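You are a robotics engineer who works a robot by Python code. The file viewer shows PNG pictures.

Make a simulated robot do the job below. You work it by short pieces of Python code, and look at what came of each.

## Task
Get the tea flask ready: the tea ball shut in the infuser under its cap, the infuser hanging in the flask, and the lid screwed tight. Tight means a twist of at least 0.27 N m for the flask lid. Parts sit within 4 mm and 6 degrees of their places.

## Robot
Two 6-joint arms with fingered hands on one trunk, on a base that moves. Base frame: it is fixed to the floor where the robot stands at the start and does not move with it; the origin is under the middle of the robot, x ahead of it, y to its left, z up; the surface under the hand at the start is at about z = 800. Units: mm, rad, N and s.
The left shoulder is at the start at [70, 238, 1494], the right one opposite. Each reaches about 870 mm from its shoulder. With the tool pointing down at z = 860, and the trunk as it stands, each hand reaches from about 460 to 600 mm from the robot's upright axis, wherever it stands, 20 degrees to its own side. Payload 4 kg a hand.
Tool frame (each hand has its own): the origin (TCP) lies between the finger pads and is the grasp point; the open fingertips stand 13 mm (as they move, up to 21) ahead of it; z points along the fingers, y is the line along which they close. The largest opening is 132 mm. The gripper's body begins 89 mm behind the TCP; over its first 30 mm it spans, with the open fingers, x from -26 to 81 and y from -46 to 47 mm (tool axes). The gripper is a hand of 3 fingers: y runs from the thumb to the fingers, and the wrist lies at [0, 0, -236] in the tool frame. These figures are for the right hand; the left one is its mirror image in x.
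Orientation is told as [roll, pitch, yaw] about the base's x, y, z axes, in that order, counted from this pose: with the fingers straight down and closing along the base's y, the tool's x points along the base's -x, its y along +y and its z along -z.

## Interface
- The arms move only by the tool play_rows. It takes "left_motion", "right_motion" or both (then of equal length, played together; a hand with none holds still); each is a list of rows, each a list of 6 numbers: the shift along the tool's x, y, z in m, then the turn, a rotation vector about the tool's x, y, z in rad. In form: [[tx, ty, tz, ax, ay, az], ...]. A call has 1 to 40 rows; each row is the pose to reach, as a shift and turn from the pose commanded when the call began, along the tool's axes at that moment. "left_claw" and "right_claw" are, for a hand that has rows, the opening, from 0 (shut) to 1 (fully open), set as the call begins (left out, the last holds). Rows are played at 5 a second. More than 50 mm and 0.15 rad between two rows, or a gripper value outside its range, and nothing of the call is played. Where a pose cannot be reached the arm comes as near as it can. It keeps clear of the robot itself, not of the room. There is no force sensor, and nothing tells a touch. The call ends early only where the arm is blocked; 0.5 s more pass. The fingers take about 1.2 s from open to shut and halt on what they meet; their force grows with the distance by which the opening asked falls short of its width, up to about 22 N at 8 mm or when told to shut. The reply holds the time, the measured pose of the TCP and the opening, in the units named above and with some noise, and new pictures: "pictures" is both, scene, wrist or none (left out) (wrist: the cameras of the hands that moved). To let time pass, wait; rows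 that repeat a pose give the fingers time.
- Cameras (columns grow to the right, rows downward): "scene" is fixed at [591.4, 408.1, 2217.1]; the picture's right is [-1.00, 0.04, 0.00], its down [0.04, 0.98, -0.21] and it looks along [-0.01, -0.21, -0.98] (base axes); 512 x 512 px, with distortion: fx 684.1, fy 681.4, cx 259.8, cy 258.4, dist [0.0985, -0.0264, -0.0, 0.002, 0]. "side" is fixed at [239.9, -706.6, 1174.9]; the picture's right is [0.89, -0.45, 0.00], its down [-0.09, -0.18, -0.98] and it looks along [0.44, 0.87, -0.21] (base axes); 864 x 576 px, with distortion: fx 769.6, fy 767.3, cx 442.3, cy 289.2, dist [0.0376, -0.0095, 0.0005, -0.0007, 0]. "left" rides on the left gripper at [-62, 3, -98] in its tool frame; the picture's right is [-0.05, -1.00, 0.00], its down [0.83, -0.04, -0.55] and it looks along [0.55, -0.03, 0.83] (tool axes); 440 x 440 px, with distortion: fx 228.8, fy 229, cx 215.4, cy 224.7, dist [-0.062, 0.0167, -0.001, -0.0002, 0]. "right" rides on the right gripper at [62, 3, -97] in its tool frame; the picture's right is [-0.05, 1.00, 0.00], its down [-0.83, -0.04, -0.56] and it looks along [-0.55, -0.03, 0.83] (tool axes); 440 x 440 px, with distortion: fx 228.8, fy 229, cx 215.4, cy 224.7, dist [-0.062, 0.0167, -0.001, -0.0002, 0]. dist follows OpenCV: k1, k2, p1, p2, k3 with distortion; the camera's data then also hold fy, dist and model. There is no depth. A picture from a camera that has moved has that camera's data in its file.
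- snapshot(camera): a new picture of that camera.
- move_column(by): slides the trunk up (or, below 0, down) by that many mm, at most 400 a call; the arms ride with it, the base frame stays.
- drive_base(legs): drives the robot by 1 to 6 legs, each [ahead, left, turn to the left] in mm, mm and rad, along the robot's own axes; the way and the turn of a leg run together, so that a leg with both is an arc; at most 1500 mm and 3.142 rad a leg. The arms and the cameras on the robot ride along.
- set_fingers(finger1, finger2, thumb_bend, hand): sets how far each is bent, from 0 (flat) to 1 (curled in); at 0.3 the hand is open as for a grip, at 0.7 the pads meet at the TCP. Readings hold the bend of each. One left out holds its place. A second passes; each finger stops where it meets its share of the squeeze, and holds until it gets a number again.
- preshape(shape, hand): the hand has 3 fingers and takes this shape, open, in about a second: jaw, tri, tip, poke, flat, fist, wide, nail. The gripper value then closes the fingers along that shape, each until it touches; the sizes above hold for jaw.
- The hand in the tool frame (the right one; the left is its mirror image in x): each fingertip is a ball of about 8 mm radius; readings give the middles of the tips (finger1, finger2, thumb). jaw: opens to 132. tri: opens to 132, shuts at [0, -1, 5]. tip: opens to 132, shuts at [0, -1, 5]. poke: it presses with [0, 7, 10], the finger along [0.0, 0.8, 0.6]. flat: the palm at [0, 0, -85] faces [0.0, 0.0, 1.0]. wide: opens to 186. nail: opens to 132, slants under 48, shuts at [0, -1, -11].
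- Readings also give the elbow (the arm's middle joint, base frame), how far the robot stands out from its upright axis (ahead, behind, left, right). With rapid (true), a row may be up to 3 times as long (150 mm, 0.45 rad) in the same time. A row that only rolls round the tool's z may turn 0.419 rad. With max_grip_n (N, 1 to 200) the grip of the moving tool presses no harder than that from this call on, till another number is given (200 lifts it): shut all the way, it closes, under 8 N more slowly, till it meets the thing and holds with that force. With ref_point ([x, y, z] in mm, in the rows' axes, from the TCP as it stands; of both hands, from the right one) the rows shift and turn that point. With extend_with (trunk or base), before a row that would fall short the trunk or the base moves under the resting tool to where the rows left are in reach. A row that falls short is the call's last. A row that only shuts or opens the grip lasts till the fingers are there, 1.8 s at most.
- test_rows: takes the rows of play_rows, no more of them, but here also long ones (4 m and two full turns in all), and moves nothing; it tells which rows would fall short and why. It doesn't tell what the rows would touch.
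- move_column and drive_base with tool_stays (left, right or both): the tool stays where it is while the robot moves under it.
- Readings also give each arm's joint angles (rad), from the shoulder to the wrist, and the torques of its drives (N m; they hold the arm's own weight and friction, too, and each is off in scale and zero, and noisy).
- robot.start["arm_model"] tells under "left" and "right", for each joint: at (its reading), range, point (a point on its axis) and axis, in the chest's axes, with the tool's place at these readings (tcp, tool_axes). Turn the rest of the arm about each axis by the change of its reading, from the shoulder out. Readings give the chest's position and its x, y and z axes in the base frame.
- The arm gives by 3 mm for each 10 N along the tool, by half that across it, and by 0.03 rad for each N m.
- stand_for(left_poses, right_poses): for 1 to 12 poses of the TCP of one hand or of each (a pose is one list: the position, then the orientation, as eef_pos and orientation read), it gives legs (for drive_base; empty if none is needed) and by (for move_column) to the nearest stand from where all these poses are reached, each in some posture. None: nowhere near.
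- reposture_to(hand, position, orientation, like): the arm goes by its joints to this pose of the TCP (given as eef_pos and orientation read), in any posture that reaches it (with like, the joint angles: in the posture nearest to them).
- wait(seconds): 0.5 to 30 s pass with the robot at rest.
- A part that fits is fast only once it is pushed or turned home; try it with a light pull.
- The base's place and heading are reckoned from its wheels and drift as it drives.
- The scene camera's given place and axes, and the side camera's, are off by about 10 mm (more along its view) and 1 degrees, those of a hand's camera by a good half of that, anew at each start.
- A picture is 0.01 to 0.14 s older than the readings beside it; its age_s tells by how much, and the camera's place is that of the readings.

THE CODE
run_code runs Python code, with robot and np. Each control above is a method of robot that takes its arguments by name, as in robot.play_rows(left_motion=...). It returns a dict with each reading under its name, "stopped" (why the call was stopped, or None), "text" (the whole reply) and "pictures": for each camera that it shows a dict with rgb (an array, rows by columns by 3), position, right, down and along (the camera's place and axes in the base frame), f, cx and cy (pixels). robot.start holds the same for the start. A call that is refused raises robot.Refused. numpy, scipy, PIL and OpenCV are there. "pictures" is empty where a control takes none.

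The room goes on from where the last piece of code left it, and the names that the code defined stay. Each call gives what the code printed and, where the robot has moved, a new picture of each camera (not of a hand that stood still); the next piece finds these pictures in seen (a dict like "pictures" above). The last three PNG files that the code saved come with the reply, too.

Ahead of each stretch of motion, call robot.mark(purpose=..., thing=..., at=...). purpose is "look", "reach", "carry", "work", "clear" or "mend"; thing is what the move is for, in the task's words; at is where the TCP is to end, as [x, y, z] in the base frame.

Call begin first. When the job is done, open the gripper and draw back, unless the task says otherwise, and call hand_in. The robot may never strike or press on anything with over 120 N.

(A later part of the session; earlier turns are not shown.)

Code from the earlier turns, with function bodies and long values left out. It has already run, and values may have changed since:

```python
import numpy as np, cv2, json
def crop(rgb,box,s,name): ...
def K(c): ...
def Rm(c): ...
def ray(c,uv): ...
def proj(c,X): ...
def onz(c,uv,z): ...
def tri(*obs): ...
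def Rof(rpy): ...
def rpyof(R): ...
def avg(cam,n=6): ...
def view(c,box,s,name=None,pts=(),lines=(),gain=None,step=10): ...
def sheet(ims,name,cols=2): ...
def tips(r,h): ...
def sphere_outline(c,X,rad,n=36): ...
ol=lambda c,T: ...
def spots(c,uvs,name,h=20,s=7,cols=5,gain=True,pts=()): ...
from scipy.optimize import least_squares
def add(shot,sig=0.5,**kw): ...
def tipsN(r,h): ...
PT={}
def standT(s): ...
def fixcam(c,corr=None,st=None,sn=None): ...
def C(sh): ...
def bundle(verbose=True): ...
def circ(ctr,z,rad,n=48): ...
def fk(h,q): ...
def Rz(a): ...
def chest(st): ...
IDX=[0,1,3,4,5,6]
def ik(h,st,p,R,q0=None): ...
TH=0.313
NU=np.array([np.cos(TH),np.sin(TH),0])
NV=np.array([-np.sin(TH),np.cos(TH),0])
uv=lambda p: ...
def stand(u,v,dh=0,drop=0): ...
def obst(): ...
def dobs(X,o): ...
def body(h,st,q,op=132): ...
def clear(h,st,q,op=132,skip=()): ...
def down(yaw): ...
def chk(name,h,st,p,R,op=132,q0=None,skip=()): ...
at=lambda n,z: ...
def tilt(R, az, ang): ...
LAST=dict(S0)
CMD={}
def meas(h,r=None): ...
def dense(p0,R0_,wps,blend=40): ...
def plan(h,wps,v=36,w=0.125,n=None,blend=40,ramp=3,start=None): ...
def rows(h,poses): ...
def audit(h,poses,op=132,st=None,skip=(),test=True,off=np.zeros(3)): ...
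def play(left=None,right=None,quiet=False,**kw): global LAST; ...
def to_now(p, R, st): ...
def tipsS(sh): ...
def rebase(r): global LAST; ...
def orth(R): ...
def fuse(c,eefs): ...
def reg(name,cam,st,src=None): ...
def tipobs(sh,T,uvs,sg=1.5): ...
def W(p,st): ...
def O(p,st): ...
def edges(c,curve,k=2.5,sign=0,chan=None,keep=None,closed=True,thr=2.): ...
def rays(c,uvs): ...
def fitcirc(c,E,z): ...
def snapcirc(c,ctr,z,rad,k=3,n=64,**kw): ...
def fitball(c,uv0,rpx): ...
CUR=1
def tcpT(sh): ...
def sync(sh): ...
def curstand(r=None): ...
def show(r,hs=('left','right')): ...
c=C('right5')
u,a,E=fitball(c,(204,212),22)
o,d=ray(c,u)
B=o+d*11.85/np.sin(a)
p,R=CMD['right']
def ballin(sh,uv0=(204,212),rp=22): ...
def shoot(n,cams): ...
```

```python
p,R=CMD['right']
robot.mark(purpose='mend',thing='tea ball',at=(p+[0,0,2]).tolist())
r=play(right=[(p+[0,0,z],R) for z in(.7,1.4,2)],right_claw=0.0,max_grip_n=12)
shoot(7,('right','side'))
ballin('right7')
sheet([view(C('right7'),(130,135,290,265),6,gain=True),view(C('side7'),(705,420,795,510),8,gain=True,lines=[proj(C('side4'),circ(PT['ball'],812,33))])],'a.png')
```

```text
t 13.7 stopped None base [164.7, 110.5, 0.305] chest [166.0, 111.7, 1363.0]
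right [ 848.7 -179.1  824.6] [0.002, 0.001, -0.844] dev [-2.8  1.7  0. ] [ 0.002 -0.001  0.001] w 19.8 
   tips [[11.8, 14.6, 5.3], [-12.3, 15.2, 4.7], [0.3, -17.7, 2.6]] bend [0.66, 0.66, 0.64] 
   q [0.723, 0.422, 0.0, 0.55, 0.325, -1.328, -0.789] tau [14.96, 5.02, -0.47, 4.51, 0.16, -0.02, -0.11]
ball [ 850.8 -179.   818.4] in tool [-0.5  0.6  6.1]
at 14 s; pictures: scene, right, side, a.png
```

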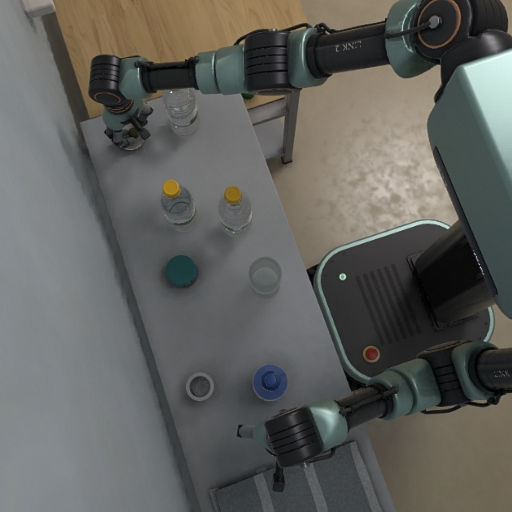

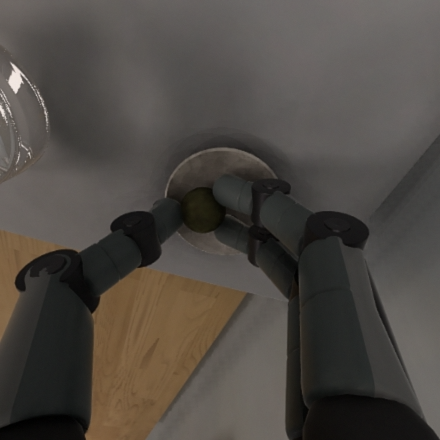

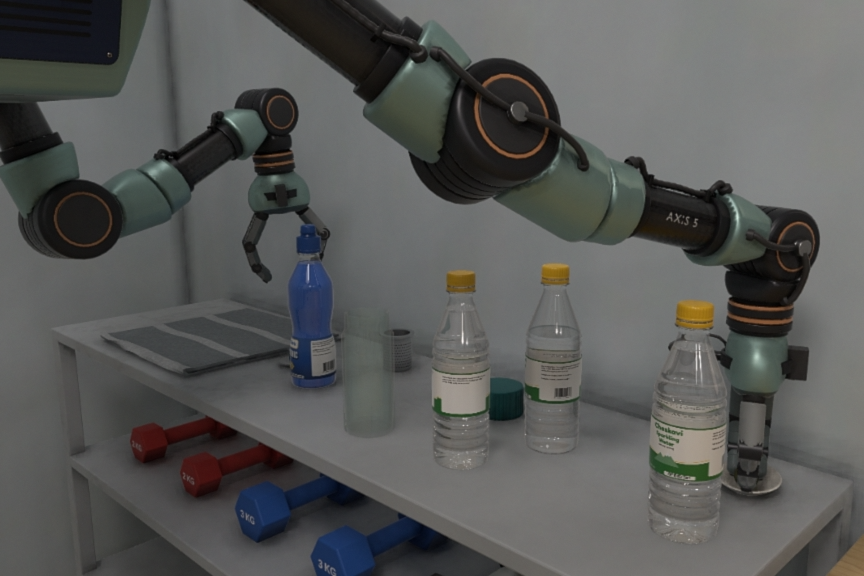

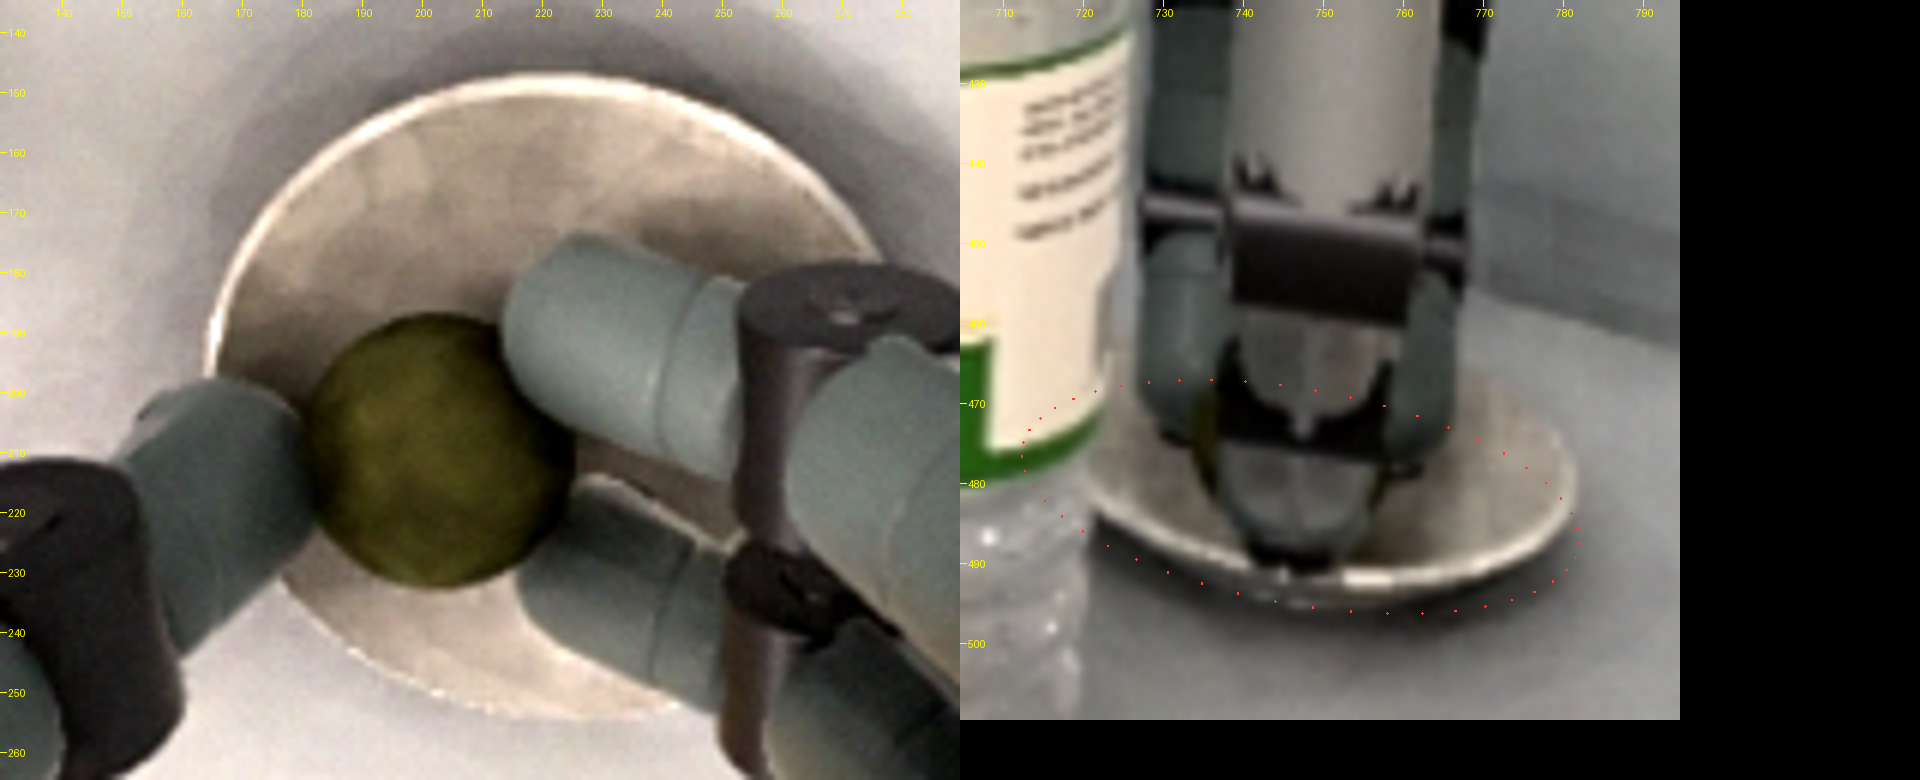

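```python
p,R=CMD['right']; BALL=np.array([-.5,.6,6.1])
Rd=tilt(down(TH-1.5),TH+1.5,0.47); pd=at('inf',900)-Rd@BALL
w=[(p+[0,0,215],tilt(R,TH+.5,.12)),(775*NU-330*NV+[0,0,1062],tilt(down(TH-1.25),TH+.6,.3)),(785*NU-90*NV+[0,0,1058],tilt(down(TH-1.4),TH+1.1,.47)),(pd+[0,0,60]-15*NV,Rd),(pd,Rd)]
m1=plan('right',[(p+[0,0,70],R)],v=18,ramp=3)
m2=plan('right',w,v=38,blend=[70,80,80,30],start=m1[-1]); audit('right',m1+m2,22)
audit('right',[(at('inf',875)-Rd@BALL,Rd)],40,test=False)
robot.mark(purpose='carry',thing='tea ball',at=(pd-[0,0,25]).tolist())
r=play(right=m1)
shoot(8,('right','side')); ballin('right8')
```

```text
right 30 rows; ik err 0.0 qmin [ 0.57 -0.4   0.54  0.13 -1.95 -0.79] qmax [ 0.74  0.61  1.62  0.7  -1.34  0.16] {'b2': (39, 'finger', 17), 'b3': (30, 'finger', 0), 'blue': (56, 'finger', 29), 'wall': (19, 'finger', 26)}
   right hand would fall short: row 24, 25, 26, 27, 28, 29, 30 (row 24: the arm would meet the robot's body; short by 3.0 mm and 0.0 rad; no clear posture reaches the last pose from here; it does with the base 0.0 mm ahead and 100.0 to the left; with extend_with the robot looks for a place from which the rows are in reach)
right 1 rows; ik err 0.0 qmin [ 0.7  -0.37  0.72  0.17 -1.32  0.12] qmax [ 0.7  -0.37  0.72  0.17 -1.32  0.12] {'blue': (54, 'finger', 0), 'wall': (16, 'finger', 0)}
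t 16.0 stopped None base [164.7, 110.5, 0.305] chest [166.9, 110.3, 1363.7]
right [ 851.7 -181.3  894. ] [0.002, 0.001, -0.844] dev [ 0.1 -0.5 -0.6] [ 0.002 -0.001  0.001] w 16.6 
   tips [[11.8, 14.6, 5.3], [-12.3, 11.7, 5.1], [0.1, -15.5, 3.2]] bend [0.66, 0.68, 0.65] 
   q [0.632, 0.48, 0.0, 0.908, 0.384, -1.592, -0.709] tau [13.88, 6.48, -0.48, 5.39, 0.16, -0.2, -0.07]
ball [ 852.9 -180.8  887.3] in tool [-0.9  1.5  6.9]
at 16 s; pictures: scene, right, side
```

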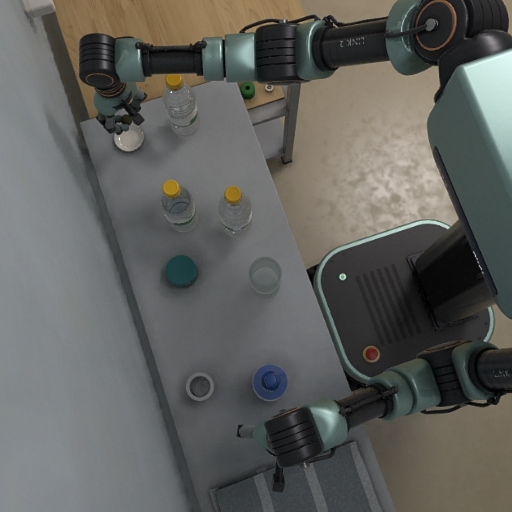

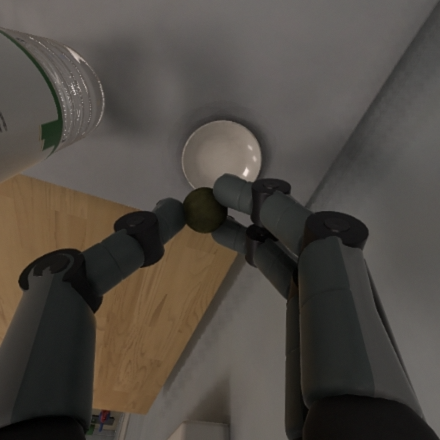

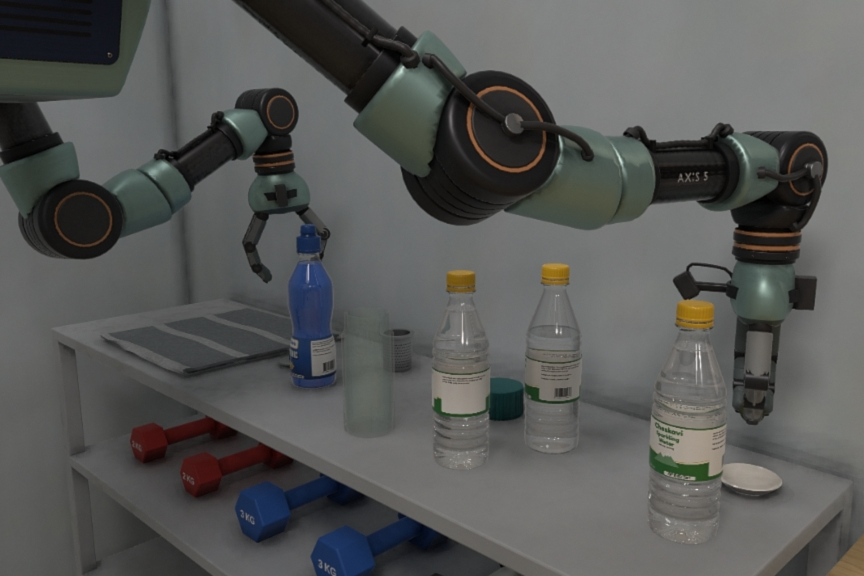

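```python
def tst(h,poses,short=True):
    t=robot.test_rows(**{h+'_motion':rows(h,poses)})['text'].split('\n')[0]; return t[:230] if short else t
via=[(CMD['right'][0]+[0,0,170],tilt(CMD['right'][1],TH+.5,.15)),(785*NU-130*NV+[0,0,1058],tilt(down(TH-1.4),TH+1.1,.47))]
for az,an in[(1.5,.55),(1.5,.65),(1.5,.75),(1.5,.85),(1.6,.7)]:
    Rd=tilt(down(TH-1.55),TH+az,an); p_=at('inf',878)-Rd@BALL
    q,e=ik('right',curstand(),p_,Rd,LAST['right_joint angles']); print(az,an,q[IDX].round(2),{k:v for k,v in clear('right',curstand(),q,35).items() if v[0]<70},tst('right',via+[(p_+[0,0,40],Rd),(p_,Rd)]))
for z in(865,900,960,1020):
    R_=down(TH+1.1); q,e=ik('left',curstand(),at('inf',z),R_,LAST['left_joint angles']); print(z,q[IDX].round(2),tst('left',[(at('inf',z),R_)]))
view(C('right8'),(130,135,290,265),6,'a.png',gain=True)
```

```text
1.5 0.55 [ 0.68 -0.35  0.75  0.27 -1.32  0.13] {'blue': (55, 'finger'), 'wall': (18, 'finger')} right hand would fall short: row 3, 4 (row 3: the arm would meet the robot's body; short by 122.0 mm and 0.122 rad; the last pose is in reach with the trunk moved by -600.0 mm; with extend_with the robot looks for a place from whi
1.5 0.65 [ 0.65 -0.31  0.76  0.4  -1.3   0.06] {'blue': (57, 'finger'), 'wall': (18, 'finger')} right hand would fall short: row 3, 4 (row 3: the arm would meet the robot's body; short by 101.0 mm and 0.122 rad; the last pose is in reach with the trunk moved by 50.0 mm; with extend_with the robot looks for a place from which
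1.5 0.75 [ 0.64 -0.28  0.74  0.53 -1.27 -0.  ] {'blue': (58, 'finger'), 'wall': (18, 'finger')} right hand would fall short: row 3, 4 (row 3: the arm would meet the robot's body; short by 74.0 mm and 0.105 rad; the last pose is in reach with the trunk moved by 50.0 mm; with extend_with the robot looks for a place from which 
1.5 0.85 [ 0.64 -0.24  0.7   0.68 -1.25 -0.09] {'b1': (56, 'fore'), 'blue': (59, 'finger'), 'wall': (19, 'finger')} right hand would fall short: row 3, 4 (row 3: the arm would meet the robot's body; short by 39.0 mm and 0.07 rad; another posture of the arm reaches the last pose; with extend_with the robot looks for a place from which the rows a
1.6 0.7 [ 0.75 -0.28  0.59  0.51 -1.28  0.02] {'blue': (60, 'finger'), 'wall': (15, 'finger')} right hand would fall short: row 3, 4 (row 3: the arm would meet the robot's body; short by 64.0 mm and 0.087 rad; another posture of the arm reaches the last pose; with extend_with the robot looks for a place from which the rows 
865 [ 0.65 -0.29  0.88 -0.22 -1.55  2.86] left hand would fall short: row 1 (row 1: the arm would meet the robot's body; short by 160.0 mm and 0.105 rad; the last pose is in reach with the trunk moved by 50.0 mm; with extend_with the robot looks for a place from which the
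900 [ 0.64 -0.3   1.   -0.24 -1.66  2.84] left hand would fall short: row 1 (row 1: the arm would meet the robot's body; short by 148.0 mm and 0.105 rad; the last pose is in reach with the trunk moved by 100.0 mm; with extend_with the robot looks for a place from which th
960 [ 0.66 -0.33  1.15 -0.26 -1.83  2.82] left hand would fall short: row 1 (row 1: the arm would meet the robot's body; short by 143.0 mm and 0.105 rad; no clear posture reaches the last pose from here; it does with the base 0.0 mm ahead and -100.0 to the left; it does w
1020 [ 0.72 -0.35  1.24 -0.28 -1.98  2.8 ] left hand would fall short: row 1 (row 1: the arm would meet the robot's body; short by 153.0 mm and 0.105 rad; no clear posture reaches the last pose from here; it does with the base 0.0 mm ahead and -300.0 to the left; it does w
at 16 s; pictures: scene, side, a.png
```

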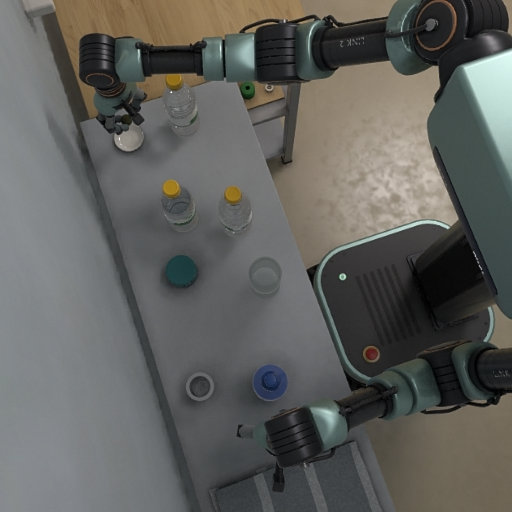

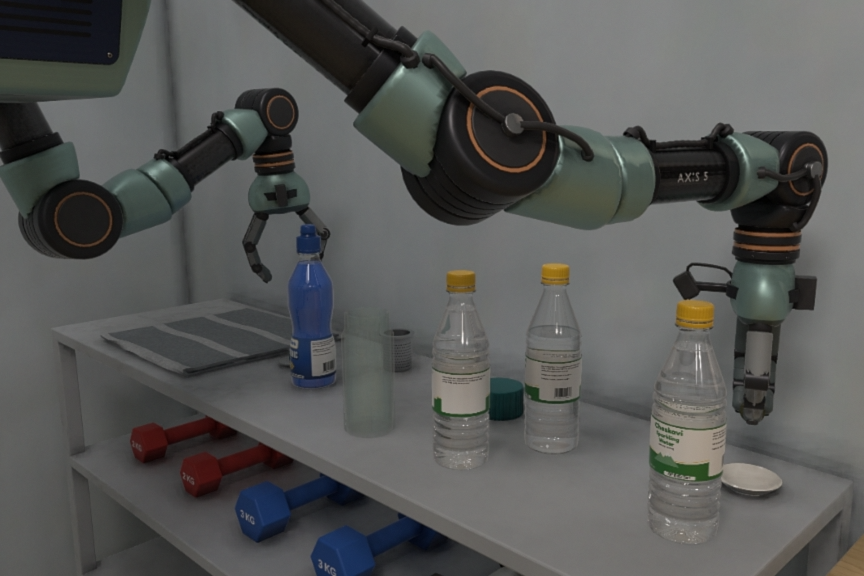

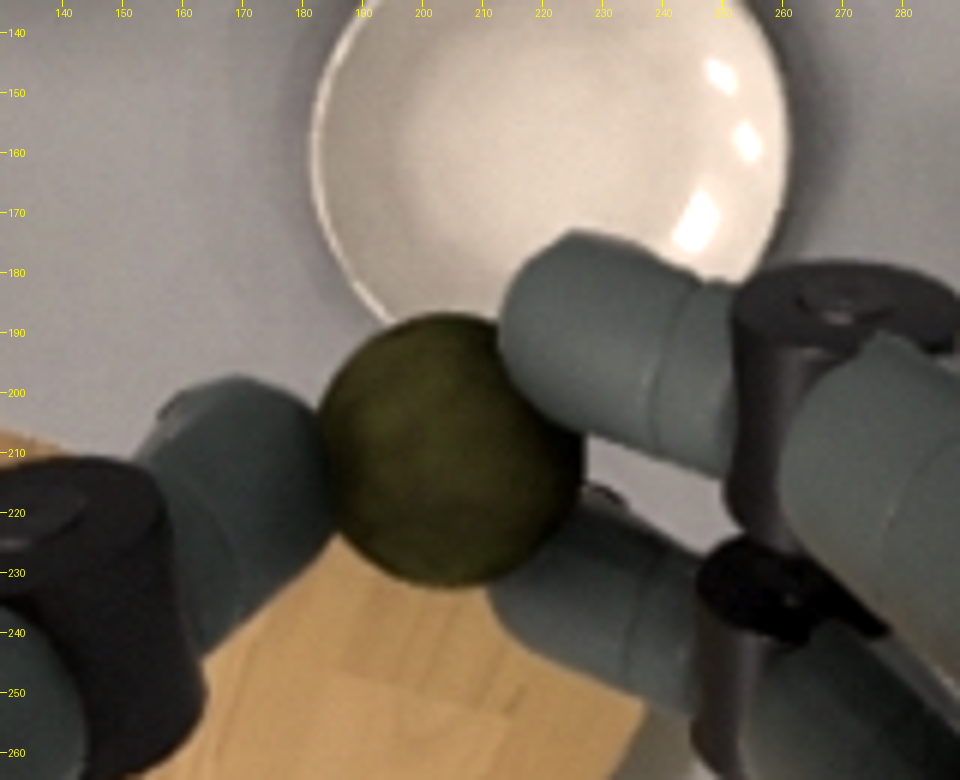

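```python
def poseq(h,q,st=None):
    cp,cR=chest(curstand() if st is None else st); p,R,_=fk(h,q); return cp+cR@p,cR@R
for h in('right','left'):
    q0=np.array(LAST[h+'_joint angles'])
    for q1,q4 in[(.1,1.5),(.35,1.2),(.6,.9),(.85,.7),(.5,.5)]:
        qs=[np.array([q1,q2,0,q4,0,-1.5,q0[6]]) for q2 in np.arange(0.1,-.401,-.025)]
        t=robot.test_rows(**{h+'_motion':rows(h,[poseq(h,q) for q in qs])})['text'].split('\n')[0]
        import re
        m=re.search(r'row (\d+)',t); print(h,q1,q4,(round(qs[int(m.group(1))-1][1],3),t[t.find('('):][:70]) if m else t)
```

```text
right 0.1 1.5 (np.float64(-0.2), "(row 13: the arm would meet the robot's body; short by 16.0 mm and 0.0")
right 0.35 1.2 (np.float64(-0.2), "(row 13: the arm would meet the robot's body; short by 18.0 mm and 0.0")
right 0.6 0.9 (np.float64(-0.275), "(row 16: the arm would meet the robot's body; short by 17.0 mm and 0.0")
right 0.85 0.7 (np.float64(-0.325), "(row 18: the arm would meet the robot's body; short by 3.0 mm and 0.0 ")
right 0.5 0.5 (np.float64(-0.25), "(row 15: the arm would meet the robot's body; short by 18.0 mm and 0.0")
left 0.1 1.5 (np.float64(-0.2), "(row 13: the arm would meet the robot's body; short by 19.0 mm and 0.0")
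left 0.35 1.2 (np.float64(-0.2), "(row 13: the arm would meet the robot's body; short by 18.0 mm and 0.0")
left 0.6 0.9 (np.float64(-0.275), "(row 16: the arm would meet the robot's body; short by 18.0 mm and 0.0")
left 0.85 0.7 (np.float64(-0.325), "(row 18: the arm would meet the robot's body; short by 4.0 mm and 0.0 ")
left 0.5 0.5 (np.float64(-0.25), "(row 15: the arm would meet the robot's body; short by 19.0 mm and 0.0")
at 16 s; pictures: scene, side
```

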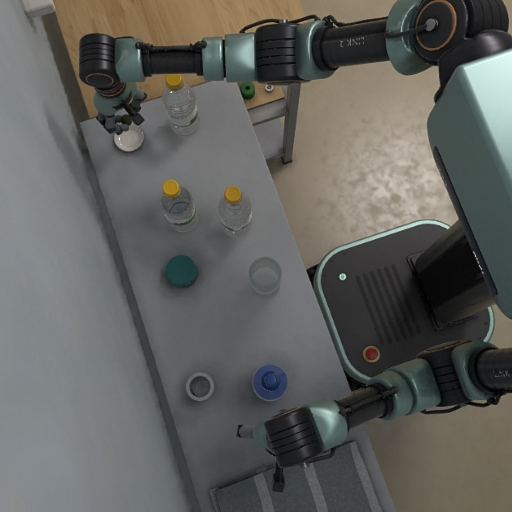

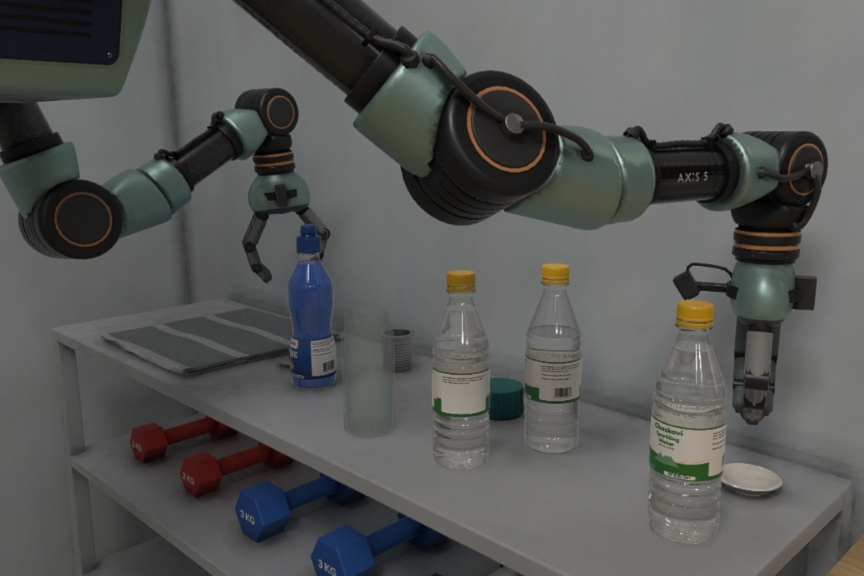

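```python
def q2lim(q1): return float(np.interp(q1,[0,.35,.5,.6,.85,1.1],[-.18,-.18,-.228,-.255,-.315,-.37]))
def marg(h,q):
    return dict(q2=round(q[1]-q2lim(q[0]),2),elb=round(q[3],2),pit=round(2.007-abs(q[5]),2))
def chk(name,h,st,p,R,op=132,q0=None,skip=(),lim=50):
    q,e=ik(h,st,p,R,q0); c=clear(h,st,q,op,skip); print(name,h,'err %.1f'%e,q[IDX].round(2),'q2m %.2f'%(q[1]-q2lim(q[0])),{k:v for k,v in c.items() if v[0]<lim}); return q
YR=TH-1.8; qs0=np.array([.6,0,0,1,0,-1.5,0])
for u,v,dh,dr in[(191,440,0,130),(191,400,0,130),(191,330,0.1,130),(180,300,0.2,130),(191,440,0,80)]:
    s=stand(u,v,dh,dr); print('--',u,v,dh,dr)
    for n,z,op in[('inf',865,75),('inf',980,35),('knob',818,35),('knob',900,35),('ftop',958,75),('ftop',1025,75),('lid',825,85),('lid',1020,70)]:
        chk(n+str(z),'right',s,at(n,z),down(YR),op,qs0,skip=['flask'] if n=='ftop' else [])
```

```text
-- 191 440 0 130
inf865 right err 0.0 [ 0.61  0.13  1.    0.11 -1.61  0.16] q2m 0.39 {'blue': (32, 'finger'), 'wall': (7, 'finger')}
inf980 right err 0.0 [ 0.66  0.16  1.28  0.13 -1.94  0.18] q2m 0.42 {'wall': (14, 'finger')}
knob818 right err 0.0 [ 0.24 -0.16  1.4  -0.16 -1.64  0.26] q2m 0.02 {'blue': (13, 'box')}
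knob900 right err 0.0 [ 0.26 -0.2   1.62 -0.2  -1.89  0.22] q2m -0.02 {'blue': (30, 'box')}
ftop958 right err 0.0 [-0.07  1.    1.83  1.   -1.65  0.45] q2m 1.18 {}
ftop1025 right err 0.0 [-0.05  1.21  1.92  1.22 -1.65  0.55] q2m 1.39 {}
lid825 right err 8.0 [ 0.91  0.49  0.19  0.32 -1.15 -0.3 ] q2m 0.82 {'b2': (36, 'box'), 'wall': (45, 'finger')}
lid1020 right err 0.0 [ 0.76  0.64  1.    0.46 -1.85 -0.11] q2m 0.93 {'wall': (42, 'finger')}
-- 191 400 0 130
inf865 right err 0.0 [ 0.6   0.06  1.02  0.04 -1.62  0.2 ] q2m 0.31 {'blue': (32, 'finger'), 'wall': (7, 'finger')}
inf980 right err 0.0 [ 0.65  0.06  1.3   0.05 -1.95  0.21] q2m 0.33 {'wall': (14, 'finger')}
knob818 right err 0.0 [ 0.25 -0.26  1.36 -0.25 -1.62  0.28] q2m -0.08 {'blue': (13, 'box')}
knob900 right err 0.0 [ 0.27 -0.31  1.59 -0.31 -1.85  0.22] q2m -0.13 {'blue': (30, 'box')}
ftop958 right err 0.0 [-0.03  0.87  1.91  0.89 -1.76  0.49] q2m 1.05 {}
ftop1025 right err 0.0 [ 0.03  1.03  2.    1.09 -1.82  0.61] q2m 1.21 {}
lid825 right err 0.0 [ 0.76  0.45  0.47  0.33 -1.3  -0.18] q2m 0.74 {'b2': (34, 'box'), 'wall': (40, 'finger')}
lid1020 right err 0.0 [ 0.7   0.6   1.15  0.47 -1.91 -0.02] q2m 0.87 {'wall': (42, 'finger')}
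-- 191 330 0.1 130
inf865 right err 0.0 [ 0.51  0.03  1.17  0.03 -1.68  0.32] q2m 0.26 {'blue': (32, 'finger'), 'wall': (7, 'finger')}
inf980 right err 0.0 [ 0.58  0.04  1.42  0.04 -2.01  0.32] q2m 0.29 {'wall': (14, 'finger')}
knob818 right err 0.0 [ 0.22 -0.31  1.37 -0.3  -1.61  0.39] q2m -0.13 {'blue': (13, 'box')}
knob900 right err 0.0 [ 0.24 -0.38  1.6  -0.38 -1.84  0.32] q2m -0.20 {'blue': (30, 'box')}
ftop958 right err 0.0 [-0.18  0.93  2.08  0.93 -1.71  0.74] q2m 1.11 {}
ftop1025 right err 0.0 [-0.14  1.21  2.18  1.19 -1.66  0.89] q2m 1.39 {}
lid825 right err 0.0 [ 0.43  0.5   0.97  0.45 -1.47  0.05] q2m 0.71 {'b2': (34, 'box'), 'wall': (40, 'finger')}
lid1020 right err 0.0 [ 0.49  0.69  1.43  0.65 -1.96  0.23] q2m 0.92 {'wall': (42, 'finger')}
-- 180 300 0.2 130
inf865 right err 0.0 [ 0.47  0.1   1.22  0.09 -1.7   0.4 ] q2m 0.32 {'blue': (32, 'finger'), 'wall': (7, 'finger')}
inf980 right err 3.5 [ 0.54  0.12  1.48  0.11 -2.01  0.42] q2m 0.36 {'wall': (13, 'finger')}
knob818 right err 0.0 [ 0.23 -0.26  1.39 -0.26 -1.62  0.48] q2m -0.08 {'blue': (13, 'box')}
knob900 right err 0.0 [ 0.25 -0.32  1.61 -0.32 -1.86  0.42] q2m -0.14 {'blue': (30, 'box')}
ftop958 right err 0.0 [-0.34  1.18  2.14  1.06 -1.48  0.96] q2m 1.36 {}
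ftop1025 right err 8.6 [-0.35  1.57  2.22  1.36 -1.33  1.1 ] q2m 1.75 {}
lid825 right err 0.0 [ 0.31  0.59  1.09  0.56 -1.48  0.17] q2m 0.77 {'b2': (34, 'box'), 'wall': (40, 'finger')}
lid1020 right err 0.0 [ 0.36  0.84  1.52  0.83 -1.9   0.39] q2m 1.03 {'wall': (42, 'finger')}
-- 191 440 0 80
inf865 right err 0.0 [ 0.64  0.12  0.78  0.1  -1.43  0.14] q2m 0.39 {'blue': (32, 'finger'), 'wall': (7, 'finger')}
inf980 right err 0.0 [ 0.62  0.15  1.18  0.12 -1.81  0.17] q2m 0.41 {'wall': (14, 'finger')}
knob818 right err 0.0 [ 0.26 -0.14  1.22 -0.14 -1.48  0.28] q2m 0.04 {'blue': (13, 'box')}
knob900 right err 0.0 [ 0.24 -0.17  1.49 -0.17 -1.74  0.24] q2m 0.01 {'blue': (30, 'box')}
ftop958 right err 0.0 [-0.07  0.86  1.74  0.86 -1.61  0.35] q2m 1.04 {}
ftop1025 right err 0.0 [-0.06  1.05  1.86  1.05 -1.65  0.48] q2m 1.23 {}
lid825 right err 25.8 [ 0.82  0.47  0.19  0.35 -1.01 -0.29] q2m 0.78 {'b2': (43, 'box')}
lid1020 right err 0.0 [ 0.73  0.61  0.91  0.45 -1.72 -0.13] q2m 0.89 {'wall': (42, 'finger')}
at 16 s; pictures: none, as the robot has not moved
```

```python
def holdR(h,az,tl,camup=True):
    z=np.array([np.cos(az)*np.cos(tl),np.sin(az)*np.cos(tl),-np.sin(tl)]); up=np.array([0,0,1.]); up=up-z*(up@z); up/=np.linalg.norm(up)
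    x=up*(1 if h=='right' else -1)*(1 if camup else -1); return np.c_[x,np.cross(z,x),z]
def sweepclear(B,F,ztcp=957):
    prof=np.array([(-13,48),(-5,50),(20,60),(50,73),(75,56),(88,52),(92,92),(140,92),(145,40),(280,55)],float); zz=np.linspace(-13,280,120); rr=np.interp(zz,prof[:,0],prof[:,1])
    best=(1e9,'')
    for n,X,r_ in B:
        d=np.hypot(np.maximum(np.hypot(X[0]-F[0],X[1]-F[1])-rr,0),X[2]-ztcp-zz).min()-r_
        if d<best[0]: best=(round(d),n)
    return best
import itertools,time
t0=time.time(); res=[]; F=PT['ftop']
for dist,lat,dr in itertools.product((540,580,610),(-75,-95,-115,-135),(70,100,130,170)):
    dh=0.0; fu,fv=uv(F); s=stand(fu-dist,fv-lat,dh,dr); ok=True; mm=9
    for z in(955,1005):
        q,e=ik('right',s,at('ftop',z),down(TH-1.5),qs0); mm=min(mm,q[1]-q2lim(q[0])); ok&=e<.5 and abs(q[5])<1.99 and q[3]>.3
    if not ok or mm<.01: continue
    for az,tl,z in itertools.product((-.9,-1.1,-1.3,-1.5),(0,.2),(850,880)):
        Rh=holdR('left',TH+dh+az,tl); q,e=ik('left',s,at('ftop',z),Rh,[.5,-.1,0,.7,1,1.,0]); m2=q[1]-q2lim(q[0])
        if e<.5 and m2>.01 and q[3]>.25: res.append((round(min(mm,m2),3),dist,lat,dr,az,tl,z,q[IDX].round(2),sweepclear(body('left',s,q,64),F),clear('left',s,q,95,['flask'])['blue']))
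res.sort(key=lambda x:-x[0]); print(len(res),time.time()-t0)
for x in res[:30]: print(x)
```

```text
0 4.423067092895508
at 16 s; pictures: none, as the robot has not moved
```

```python
from scipy.optimize import minimize
def ikw(h,wr):   # wrist position in chest frame -> q1,q2,q4
    def f(x):
        q=np.array([x[0],x[1],0,x[2],0,0,0]); return fk(h,q)[2][5]-wr
    s=least_squares(f,[.6,-.1,.8],bounds=([-1,-1,.03],[2.9,2.5,2.5])); return s.x,np.linalg.norm(s.fun)
def inward(x,dz):  # least |y| of the left wrist at x ahead and dz below the chest
    best=None
    for y in np.arange(230,-20,-5.):
        q,e=ikw('left',np.array([x,y,-dz]))
        if e<.5 and q[1]>q2lim(q[0])+.005 and q[2]>.25: best=(int(y),round(q[2],2))
    return best
for dz in(100,150,200,250,300,350,400,450,500,550):
    print(dz,[(x,inward(x,dz)) for x in(300,350,400,450,500,550,600,630)])
```

```text
100 [(300, None), (350, (220, np.float64(2.34))), (400, (210, np.float64(2.17))), (450, (200, np.float64(1.98))), (500, (180, np.float64(1.77))), (550, (150, np.float64(1.52))), (600, (105, np.float64(1.19))), (630, (65, np.float64(0.9)))]
150 [(300, (220, np.float64(2.42))), (350, (215, np.float64(2.27))), (400, (205, np.float64(2.1))), (450, (195, np.float64(1.91))), (500, (185, np.float64(1.71))), (550, (150, np.float64(1.46))), (600, (105, np.float64(1.12))), (630, (60, np.float64(0.79)))]
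200 [(300, (215, np.float64(2.32))), (350, (210, np.float64(2.17))), (400, (200, np.float64(2.01))), (450, (190, np.float64(1.83))), (500, (180, np.float64(1.62))), (550, (150, np.float64(1.36))), (600, (100, np.float64(1.0))), (630, (20, np.float64(0.33)))]
250 [(300, (210, np.float64(2.19))), (350, (205, np.float64(2.05))), (400, (195, np.float64(1.89))), (450, (185, np.float64(1.71))), (500, (175, np.float64(1.5))), (550, (145, np.float64(1.24))), (600, (85, np.float64(0.8))), (630, (75, np.float64(0.25)))]
300 [(300, (205, np.float64(2.04))), (350, (195, np.float64(1.91))), (400, (190, np.float64(1.76))), (450, (180, np.float64(1.57))), (500, (165, np.float64(1.35))), (550, (130, np.float64(1.05))), (600, (60, np.float64(0.27))), (630, None)]
350 [(300, (195, np.float64(1.88))), (350, (190, np.float64(1.75))), (400, (180, np.float64(1.59))), (450, (170, np.float64(1.4))), (500, (155, np.float64(1.16))), (550, (105, np.float64(0.76))), (600, None), (630, None)]
400 [(300, (185, np.float64(1.69))), (350, (175, np.float64(1.55))), (400, (170, np.float64(1.39))), (450, (160, np.float64(1.19))), (500, (140, np.float64(0.9))), (550, (130, np.float64(0.3))), (600, None), (630, None)]
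450 [(300, (175, np.float64(1.47))), (350, (165, np.float64(1.33))), (400, (155, np.float64(1.14))), (450, (145, np.float64(0.89))), (500, (115, np.float64(0.3))), (550, None), (600, None), (630, None)]
500 [(300, (160, np.float64(1.2))), (350, (150, np.float64(1.03))), (400, (140, np.float64(0.79))), (450, (145, np.float64(0.29))), (500, None), (550, None), (600, None), (630, None)]
550 [(300, (145, np.float64(0.84))), (350, (135, np.float64(0.55))), (400, None), (450, None), (500, None), (550, None), (600, None), (630, None)]
at 16 s; pictures: none, as the robot has not moved
```

```python
res=[]; fu,fv=uv(F)
for dist,lat,dr in itertools.product((600,620,640),(-80,-95,-110),(220,250,280,310)):
    s=stand(fu-dist,fv-lat,0,dr); ok=True; mm=9; qq=[]
    for z in(955,1005):
        q,e=ik('right',s,at('ftop',z),down(TH-1.5),qs0); mm=min(mm,q[1]-q2lim(q[0])); ok&=e<.5 and abs(q[5])<1.98 and q[3]>.35; qq.append(q[IDX].round(2).tolist())
    if not ok or mm<.02: continue
    for az,tl,z in itertools.product((-1.1,-1.25,-1.4),(0,.15),(855,880)):
        Rh=holdR('left',TH+az,tl); q,e=ik('left',s,at('ftop',z),Rh,[.7,-.1,0,.7,1,1.,0]); m2=q[1]-q2lim(q[0])
        if e<.5 and m2>.02 and q[3]>.3: res.append((round(min(mm,m2),3),dist,lat,dr,az,tl,z,q[IDX].round(2).tolist(),sweepclear(body('left',s,q,64),F),clear('left',s,q,95,['flask'])['blue'],qq))
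res.sort(key=lambda x:-x[0]); print(len(res))
for x in res[:14]: print(x)
res2=[]
for u,v,dh in itertools.product((175,195),(360,390,420,450),(0.05,0.1,0.15,0.2,.25)):
    if u+150*(np.cos(dh)+np.sin(dh))+100>470: continue
    s=stand(u,v,dh,130); M=[]
    for n,z in[('inf',865),('inf',940),('knob',818),('knob',900),('ftop',958),('ftop',1025),('lid',825),('lid',1020)]:
        q,e=ik('right',s,at(n,z),down(YR),qs0); M.append((e,q[1]-q2lim(q[0]),q[3],2.007-abs(q[5]),q[1]))
    M=np.array(M)
    if M[:,0].max()<.5 and M[:,1].min()>.0: print(u,v,dh,'q2m %.2f elb %.2f pit %.2f q2max %.2f'%(M[:,1].min(),M[:,2].min(),M[:,3].min(),M[:,4].max()))
o,d=ray(C('side0'),(180,200)); print('corner',uv(o+d*(880-o@NU)/(d@NU)).round(), 'dustpan',uv(onz(C('left0'),(190,268),0)).round(),'bin',uv(onz(C('left0'),(180,295),0)).round())
```

```text
0
corner [ 880. 1009.] dustpan [-388.  621.] bin [-644.  788.]
at 16 s; pictures: none, as the robot has not moved
```

```python
for dist,lat,dr in [(600,-95,220),(620,-95,220),(620,-95,250),(640,-95,250),(640,-80,280),(660,-80,280),(660,-60,280)]:
    s=stand(fu-dist,fv-lat,0,dr); print('--',dist,lat,dr)
    for z in(955,1005): chk('screw','right',s,at('ftop',z),down(TH-1.5),64,qs0,['flask'],0)
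    for az,tl,z in[(-1.3,0,870),(-1.3,.15,870)]: chk('hold','left',s,at('ftop',z),holdR('left',TH+az,tl),64,[.7,-.1,0,.7,1,1.,0],['flask'],0)
for u,v,dh in [(175,390,.2),(190,420,.1),(175,420,.15)]:
    s=stand(u,v,dh,130); print('--',u,v,dh)
    for n,z in[('inf',865),('inf',940),('knob',818),('knob',900),('ftop',958),('ftop',1025),('lid',825),('lid',1020)]: chk(n+str(z),'right',s,at(n,z),down(YR),40,qs0,['flask'],0)
```

```text
-- 600 -95 220
screw right err 5.4 [ 0.78 -0.32  1.22 -0.26 -2.01  0.05] q2m -0.02 {}
screw right err 31.9 [ 0.83 -0.35  1.25 -0.32 -2.01  0.04] q2m -0.05 {}
hold left err 0.0 [ 0.55 -0.18  0.61 -1.56  1.18  2.71] q2m 0.06 {}
hold left err 0.0 [ 0.47 -0.2   0.86 -1.81  1.15  2.96] q2m 0.02 {}
-- 620 -95 220
screw right err 0.0 [ 0.86 -0.29  1.1  -0.21 -1.98  0.07] q2m 0.02 {}
screw right err 18.0 [ 0.95 -0.3   1.06 -0.21 -2.01  0.08] q2m 0.04 {}
hold left err 0.4 [ 0.78 -0.17  0.19 -1.44  1.18  2.5 ] q2m 0.13 {}
hold left err 0.0 [ 0.58 -0.19  0.69 -1.76  1.13  2.89] q2m 0.06 {}
-- 620 -95 250
screw right err 8.0 [ 0.9  -0.3   1.1  -0.21 -2.01  0.08] q2m 0.03 {}
screw right err 31.5 [ 1.07 -0.29  0.92 -0.17 -2.01  0.11] q2m 0.07 {}
hold left err 0.0 [ 0.58 -0.18  0.66 -1.59  1.17  2.8 ] q2m 0.07 {}
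hold left err 2.8 [ 0.53 -0.2   0.84 -1.82  1.16  3.  ] q2m 0.04 {}
-- 640 -95 250
screw right err 0.0 [ 0.98 -0.28  0.98 -0.17 -1.97  0.09] q2m 0.07 {}
screw right err 13.6 [ 1.11 -0.27  0.88 -0.14 -2.01  0.12] q2m 0.10 {}
hold left err 0.0 [ 0.76 -0.17  0.35 -1.5   1.17  2.65] q2m 0.12 {}
hold left err 0.0 [ 0.63 -0.19  0.7  -1.79  1.13  2.96] q2m 0.07 {}
-- 640 -80 280
screw right err 2.2 [ 1.04 -0.3   0.95 -0.17 -2.01  0.12] q2m 0.05 {}
screw right err 18.7 [ 1.23 -0.29  0.73 -0.11 -2.01  0.16] q2m 0.08 {}
hold left err 0.0 [ 0.62 -0.16  0.71 -1.61  1.19  2.89] q2m 0.10 {}
hold left err 9.6 [ 0.62 -0.16  0.78 -1.77  1.19  3.  ] q2m 0.10 {}
-- 660 -80 280
screw right err 0.0 [ 1.13 -0.28  0.79 -0.13 -1.93  0.14] q2m 0.09 {}
screw right err 0.7 [ 1.22 -0.28  0.77 -0.11 -2.01  0.15] q2m 0.09 {}
hold left err 0.0 [ 0.77 -0.15  0.44 -1.53  1.18  2.76] q2m 0.15 {}
hold left err 2.2 [ 0.7  -0.16  0.68 -1.77  1.16  3.  ] q2m 0.12 {}
-- 660 -60 280
screw right err 0.0 [ 1.16 -0.31  0.72 -0.13 -1.9   0.17] q2m 0.06 {}
screw right err 0.0 [ 1.24 -0.31  0.72 -0.11 -1.98  0.18] q2m 0.06 {}
hold left err 0.0 [ 0.75 -0.12  0.49 -1.53  1.21  2.79] q2m 0.17 {}
hold left err 3.4 [ 0.69 -0.13  0.7  -1.75  1.19  3.  ] q2m 0.15 {}
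-- 175 390 0.2
inf865 right err 0.0 [ 0.45  0.29  1.2   0.26 -1.67  0.32] q2m 0.51 {}
inf940 right err 0.0 [ 0.48  0.33  1.39  0.31 -1.88  0.37] q2m 0.56 {}
knob818 right err 0.0 [ 0.17 -0.04  1.5  -0.04 -1.67  0.43] q2m 0.14 {}
knob900 right err 0.0 [ 0.21 -0.05  1.71 -0.06 -1.93  0.42] q2m 0.13 {}
ftop958 right err 21.4 [-0.55  1.57  1.92  1.38 -1.14  0.82] q2m 1.75 {}
ftop1025 right err 39.8 [-0.34  1.57  1.94  1.46 -1.41  0.82] q2m 1.75 {}
lid825 right err 0.0 [ 0.45  0.69  0.75  0.62 -1.36 -0.06] q2m 0.90 {}
lid1020 right err 0.0 [ 0.39  0.97  1.28  0.89 -1.79  0.19] q2m 1.16 {}
-- 190 420 0.1
inf865 right err 0.0 [ 0.5   0.22  1.15  0.2  -1.66  0.24] q2m 0.45 {}
inf940 right err 0.0 [ 0.53  0.25  1.34  0.23 -1.88  0.27] q2m 0.49 {}
knob818 right err 0.0 [ 0.18 -0.1   1.48 -0.1  -1.67  0.34] q2m 0.08 {}
knob900 right err 0.0 [ 0.21 -0.12  1.7  -0.12 -1.92  0.31] q2m 0.06 {}
ftop958 right err 3.4 [-0.53  1.57  1.91  1.38 -1.09  0.72] q2m 1.75 {}
ftop1025 right err 21.2 [-0.32  1.57  1.94  1.46 -1.35  0.71] q2m 1.75 {}
lid825 right err 0.0 [ 0.63  0.6   0.55  0.49 -1.32 -0.19] q2m 0.86 {}
lid1020 right err 0.0 [ 0.56  0.82  1.18  0.69 -1.85  0.04] q2m 1.06 {}
-- 175 420 0.15
inf865 right err 0.0 [ 0.5   0.28  1.12  0.25 -1.65  0.26] q2m 0.51 {}
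inf940 right err 0.0 [ 0.53  0.32  1.32  0.29 -1.86  0.3 ] q2m 0.56 {}
knob818 right err 0.0 [ 0.19 -0.03  1.47 -0.03 -1.67  0.38] q2m 0.15 {}
knob900 right err 0.0 [ 0.23 -0.04  1.69 -0.04 -1.92  0.37] q2m 0.14 {}
ftop958 right err 12.0 [-0.53  1.57  1.86  1.41 -1.11  0.71] q2m 1.75 {}
ftop1025 right err 30.1 [-0.33  1.57  1.88  1.48 -1.38  0.7 ] q2m 1.75 {}
lid825 right err 0.0 [ 0.67  0.64  0.45  0.51 -1.27 -0.21] q2m 0.91 {}
lid1020 right err 0.0 [ 0.54  0.88  1.14  0.74 -1.82  0.04] q2m 1.11 {}
at 16 s; pictures: none, as the robot has not moved
```

```python
S3=stand(180,425,0.12,130)
for n,z in[('inf',862),('inf',960),('knob',815),('knob',900)]: chk(n+str(z),'right',S3,at(n,z),down(YR),40,qs0)
def carryover(p,R,stA,stB):  # pose at stand stA -> where it is when the base is at stB
    A=Rz(stB[2]-stA[2]); return A@(np.array(p)-[stA[0],stA[1],0])+[stB[0],stB[1],stA[3]-stB[3]],A@R
def leg(stA,stB):
    th=stB[2]-stA[2]; d=Rz(-stA[2]-th/2)@np.array([stB[0]-stA[0],stB[1]-stA[1],0]); k=1 if abs(th)<1e-6 else th/2/np.sin(th/2); return [float(d[0]*k),float(d[1]*k),float(th)]
cs=curstand(); S3=(*S3[:3],cs[3])
tgt=carryover(at('inf',1058)-18*NU,tilt(down(TH-1.4),TH-.1,.14),S3,cs); print(uv(tgt[0]),leg(cs,S3))
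p,R=CMD['right']
m=plan('right',[(np.r_[p[:2]+10*NV[:2],1045],tilt(R,TH,.08)),tgt],v=34,blend=70); audit('right',m,22)
def driveaudit(stA,stB,ops=(60,22)):
    for h,op in zip(('left','right'),ops):
        q,e=ik(h,stA,*(m[-1] if h=='right' else CMD[h]),LAST[h+'_joint angles']); worst={}
        for t in np.linspace(0,1,15):
            for k,v in clear(h,tuple(np.array(stA)*(1-t)+np.array(stB)*t),q,op).items():
                if k not in worst or v[0]<worst[k][0]: worst[k]=v
        print('drive',h,{k:v for k,v in worst.items() if v[0]<90})
driveaudit(cs,S3)
```

```text
inf862 right err 0.0 [ 0.52  0.25  1.1   0.22 -1.64  0.24] q2m 0.49 {'blue': (35, 'fore'), 'wall': (13, 'finger')}
inf960 right err 0.0 [ 0.56  0.3   1.34  0.27 -1.91  0.28] q2m 0.54 {'wall': (13, 'finger')}
knob815 right err 0.0 [ 0.2  -0.05  1.46 -0.05 -1.66  0.36] q2m 0.13 {'blue': (13, 'box')}
knob900 right err 0.0 [ 0.23 -0.07  1.69 -0.07 -1.92  0.34] q2m 0.11 {'blue': (30, 'box')}
[ 736.42302507 -307.91658962] [7.25167190151376, 370.0281692352799, 0.12947930144829434]
right 11 rows; ik err 15.5 qmin [ 0.48  0.43  0.92  0.38 -2.01 -0.7 ] qmax [ 0.64  0.56  1.74  0.51 -1.61  0.02] {'b2': (73, 'finger', 10), 'b3': (30, 'finger', 0), 'wall': (46, 'finger', 0)}
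   right hand would fall short: row 9, 10, 11 (row 9: joint 5 at its end (1 is at the shoulder); short by 25.0 mm and 0.07 rad; the last pose is in reach with the trunk moved by 50.0 mm; with extend_with the robot looks for a place from which the rows are in reach)
drive left {'blue': (45, 'box')}
drive right {'b1': (86, 'finger'), 'b2': (14, 'finger'), 'blue': (73, 'finger'), 'wall': (42, 'finger')}
at 16 s; pictures: scene, side
```

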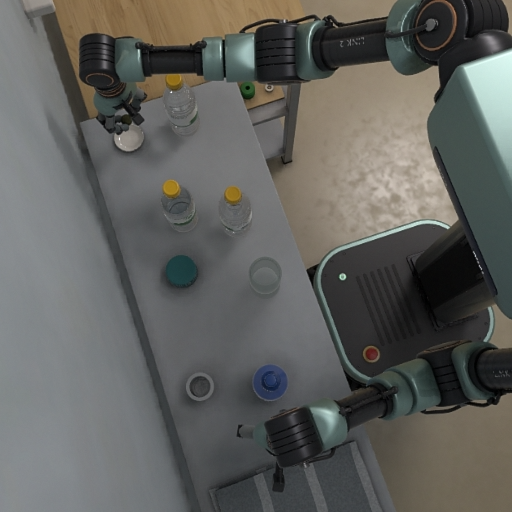

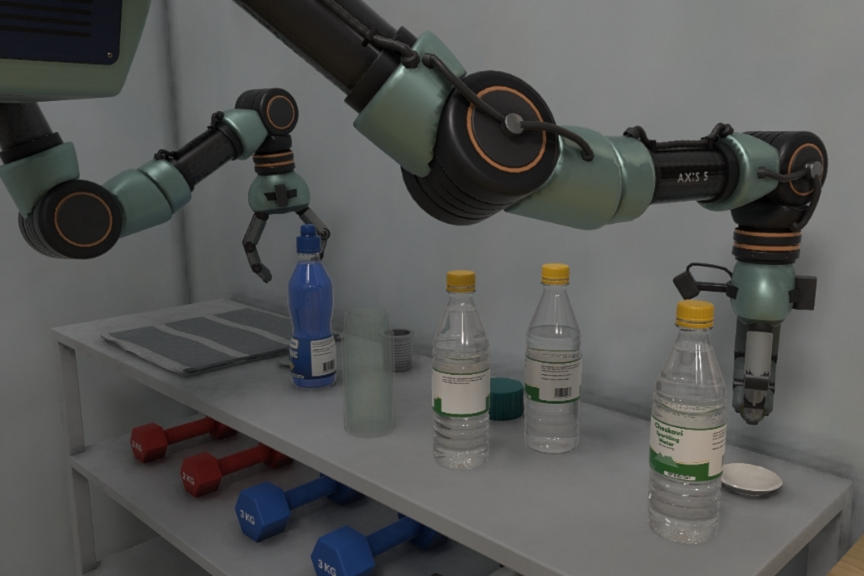

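```python
TASKS=[('inf',862),('inf',960),('knob',815),('knob',885),('ftop',958),('ftop',1025),('lid',825),('lid',1000)]
def score(u,v,dh,dr,vb=False):
    s=stand(u,v,dh,dr); M=[]
    for n,z in TASKS:
        q,e=ik('right',s,at(n,z),down(YR),qs0); M.append((e,q[1]-q2lim(q[0]),q[3],2.007-abs(q[5]),q[1]))
    M=np.array(M); sc_=min(-M[:,0].max()*.05+1,M[:,1].min()/.05,(M[:,2].min()-.2)/.25,M[:,3].min()/.08,(1.5-M[:,4].max())/.25)
    return round(sc_,2),u,v,dh,dr,M[:,0].max().round(1),M[:,1].min().round(2),M[:,2].min().round(2),M[:,3].min().round(2),M[:,4].max().round(2)
res=[score(u,v,dh,dr) for u,v,dh,dr in itertools.product((175,190),(380,400,420,440),(0,.04,.08,.12),(100,130))]
res.sort(key=lambda x:-x[0])
for x in res[:12]: print([float(a) for a in x])
```

```text
[-0.05, 175.0, 400.0, 0.08, 100.0, 6.3, 0.01, 0.19, 0.19, 1.28]
[-0.05, 175.0, 420.0, 0.04, 100.0, 16.3, 0.01, 0.19, 0.21, 1.12]
[-0.05, 175.0, 420.0, 0.04, 130.0, 6.0, -0.0, 0.19, 0.13, 1.22]
[-0.05, 175.0, 420.0, 0.08, 100.0, 12.5, 0.06, 0.19, 0.19, 1.44]
[-0.05, 175.0, 440.0, 0.0, 130.0, 16.4, 0.0, 0.19, 0.16, 1.07]
[-0.05, 175.0, 440.0, 0.04, 130.0, 12.4, 0.05, 0.19, 0.14, 1.32]
[-0.05, 190.0, 420.0, 0.04, 100.0, 8.4, -0.0, 0.19, 0.18, 1.27]
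[-0.05, 190.0, 440.0, 0.0, 100.0, 18.8, 0.0, 0.19, 0.2, 1.1]
[-0.05, 190.0, 440.0, 0.04, 100.0, 14.9, 0.05, 0.19, 0.19, 1.39]
[-0.14, 175.0, 440.0, 0.04, 100.0, 22.7, 0.06, 0.19, 0.22, 1.19]
[-0.17, 190.0, 440.0, 0.0, 130.0, 8.5, -0.01, 0.19, 0.12, 1.2]
[-0.28, 175.0, 380.0, 0.12, 100.0, 2.3, 0.0, 0.43, 0.17, 1.57]
at 16 s; pictures: none, as the robot has not moved
```

```python
tgt=carryover(at('inf',1064)-6*NU-45*NV,tilt(down(TH-1.35),TH-.1,.24),S3,cs); print(uv(tgt[0]))
p,R=CMD['right']
m=plan('right',[(np.r_[p[:2]+8*NV[:2],1040],tilt(R,TH,.1)),tgt],v=34,blend=70); audit('right',m,22); driveaudit(cs,S3)
ok=tst('right',m).startswith('every')
if ok:
    robot.mark(purpose='carry',thing='tea ball',at=at('inf',880).tolist())
    r=play(right=m)
    shoot(9,('right',)); ballin('right9')
```

```text
[ 742.51227428 -354.08932014]
right 10 rows; ik err 0.0 qmin [ 0.48  0.48  0.93  0.38 -1.95 -0.7 ] qmax [ 0.63  0.59  1.72  0.56 -1.61 -0.05] {'b3': (30, 'finger', 0), 'wall': (46, 'finger', 0)}
   every row is in reach
drive left {'blue': (45, 'box')}
drive right {'b2': (28, 'finger'), 'b3': (82, 'finger'), 'wall': (35, 'finger')}
t 19.0 stopped None base [164.7, 110.5, 0.305] chest [166.6, 110.3, 1363.7]
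right [ 817.  -108.  1063.5] [0.225, -0.075, -1.17] dev [ 1.5  0.2 -0.5] [-0.001  0.003  0.003] w 15.5 
   tips [[11.8, 14.6, 5.3], [-11.9, 11.7, 5.3], [0.1, -15.7, 3.5]] bend [0.66, 0.68, 0.65] 
   q [0.478, 0.546, 0.0, 1.723, 0.517, -1.95, -0.045] tau [12.76, 5.37, -0.53, 4.05, -0.08, 0.14, -0.12]
ball [ 819.9 -108.5 1057.1] in tool [-0.9  1.6  7.1]
at 19 s; pictures: scene, right, side
```

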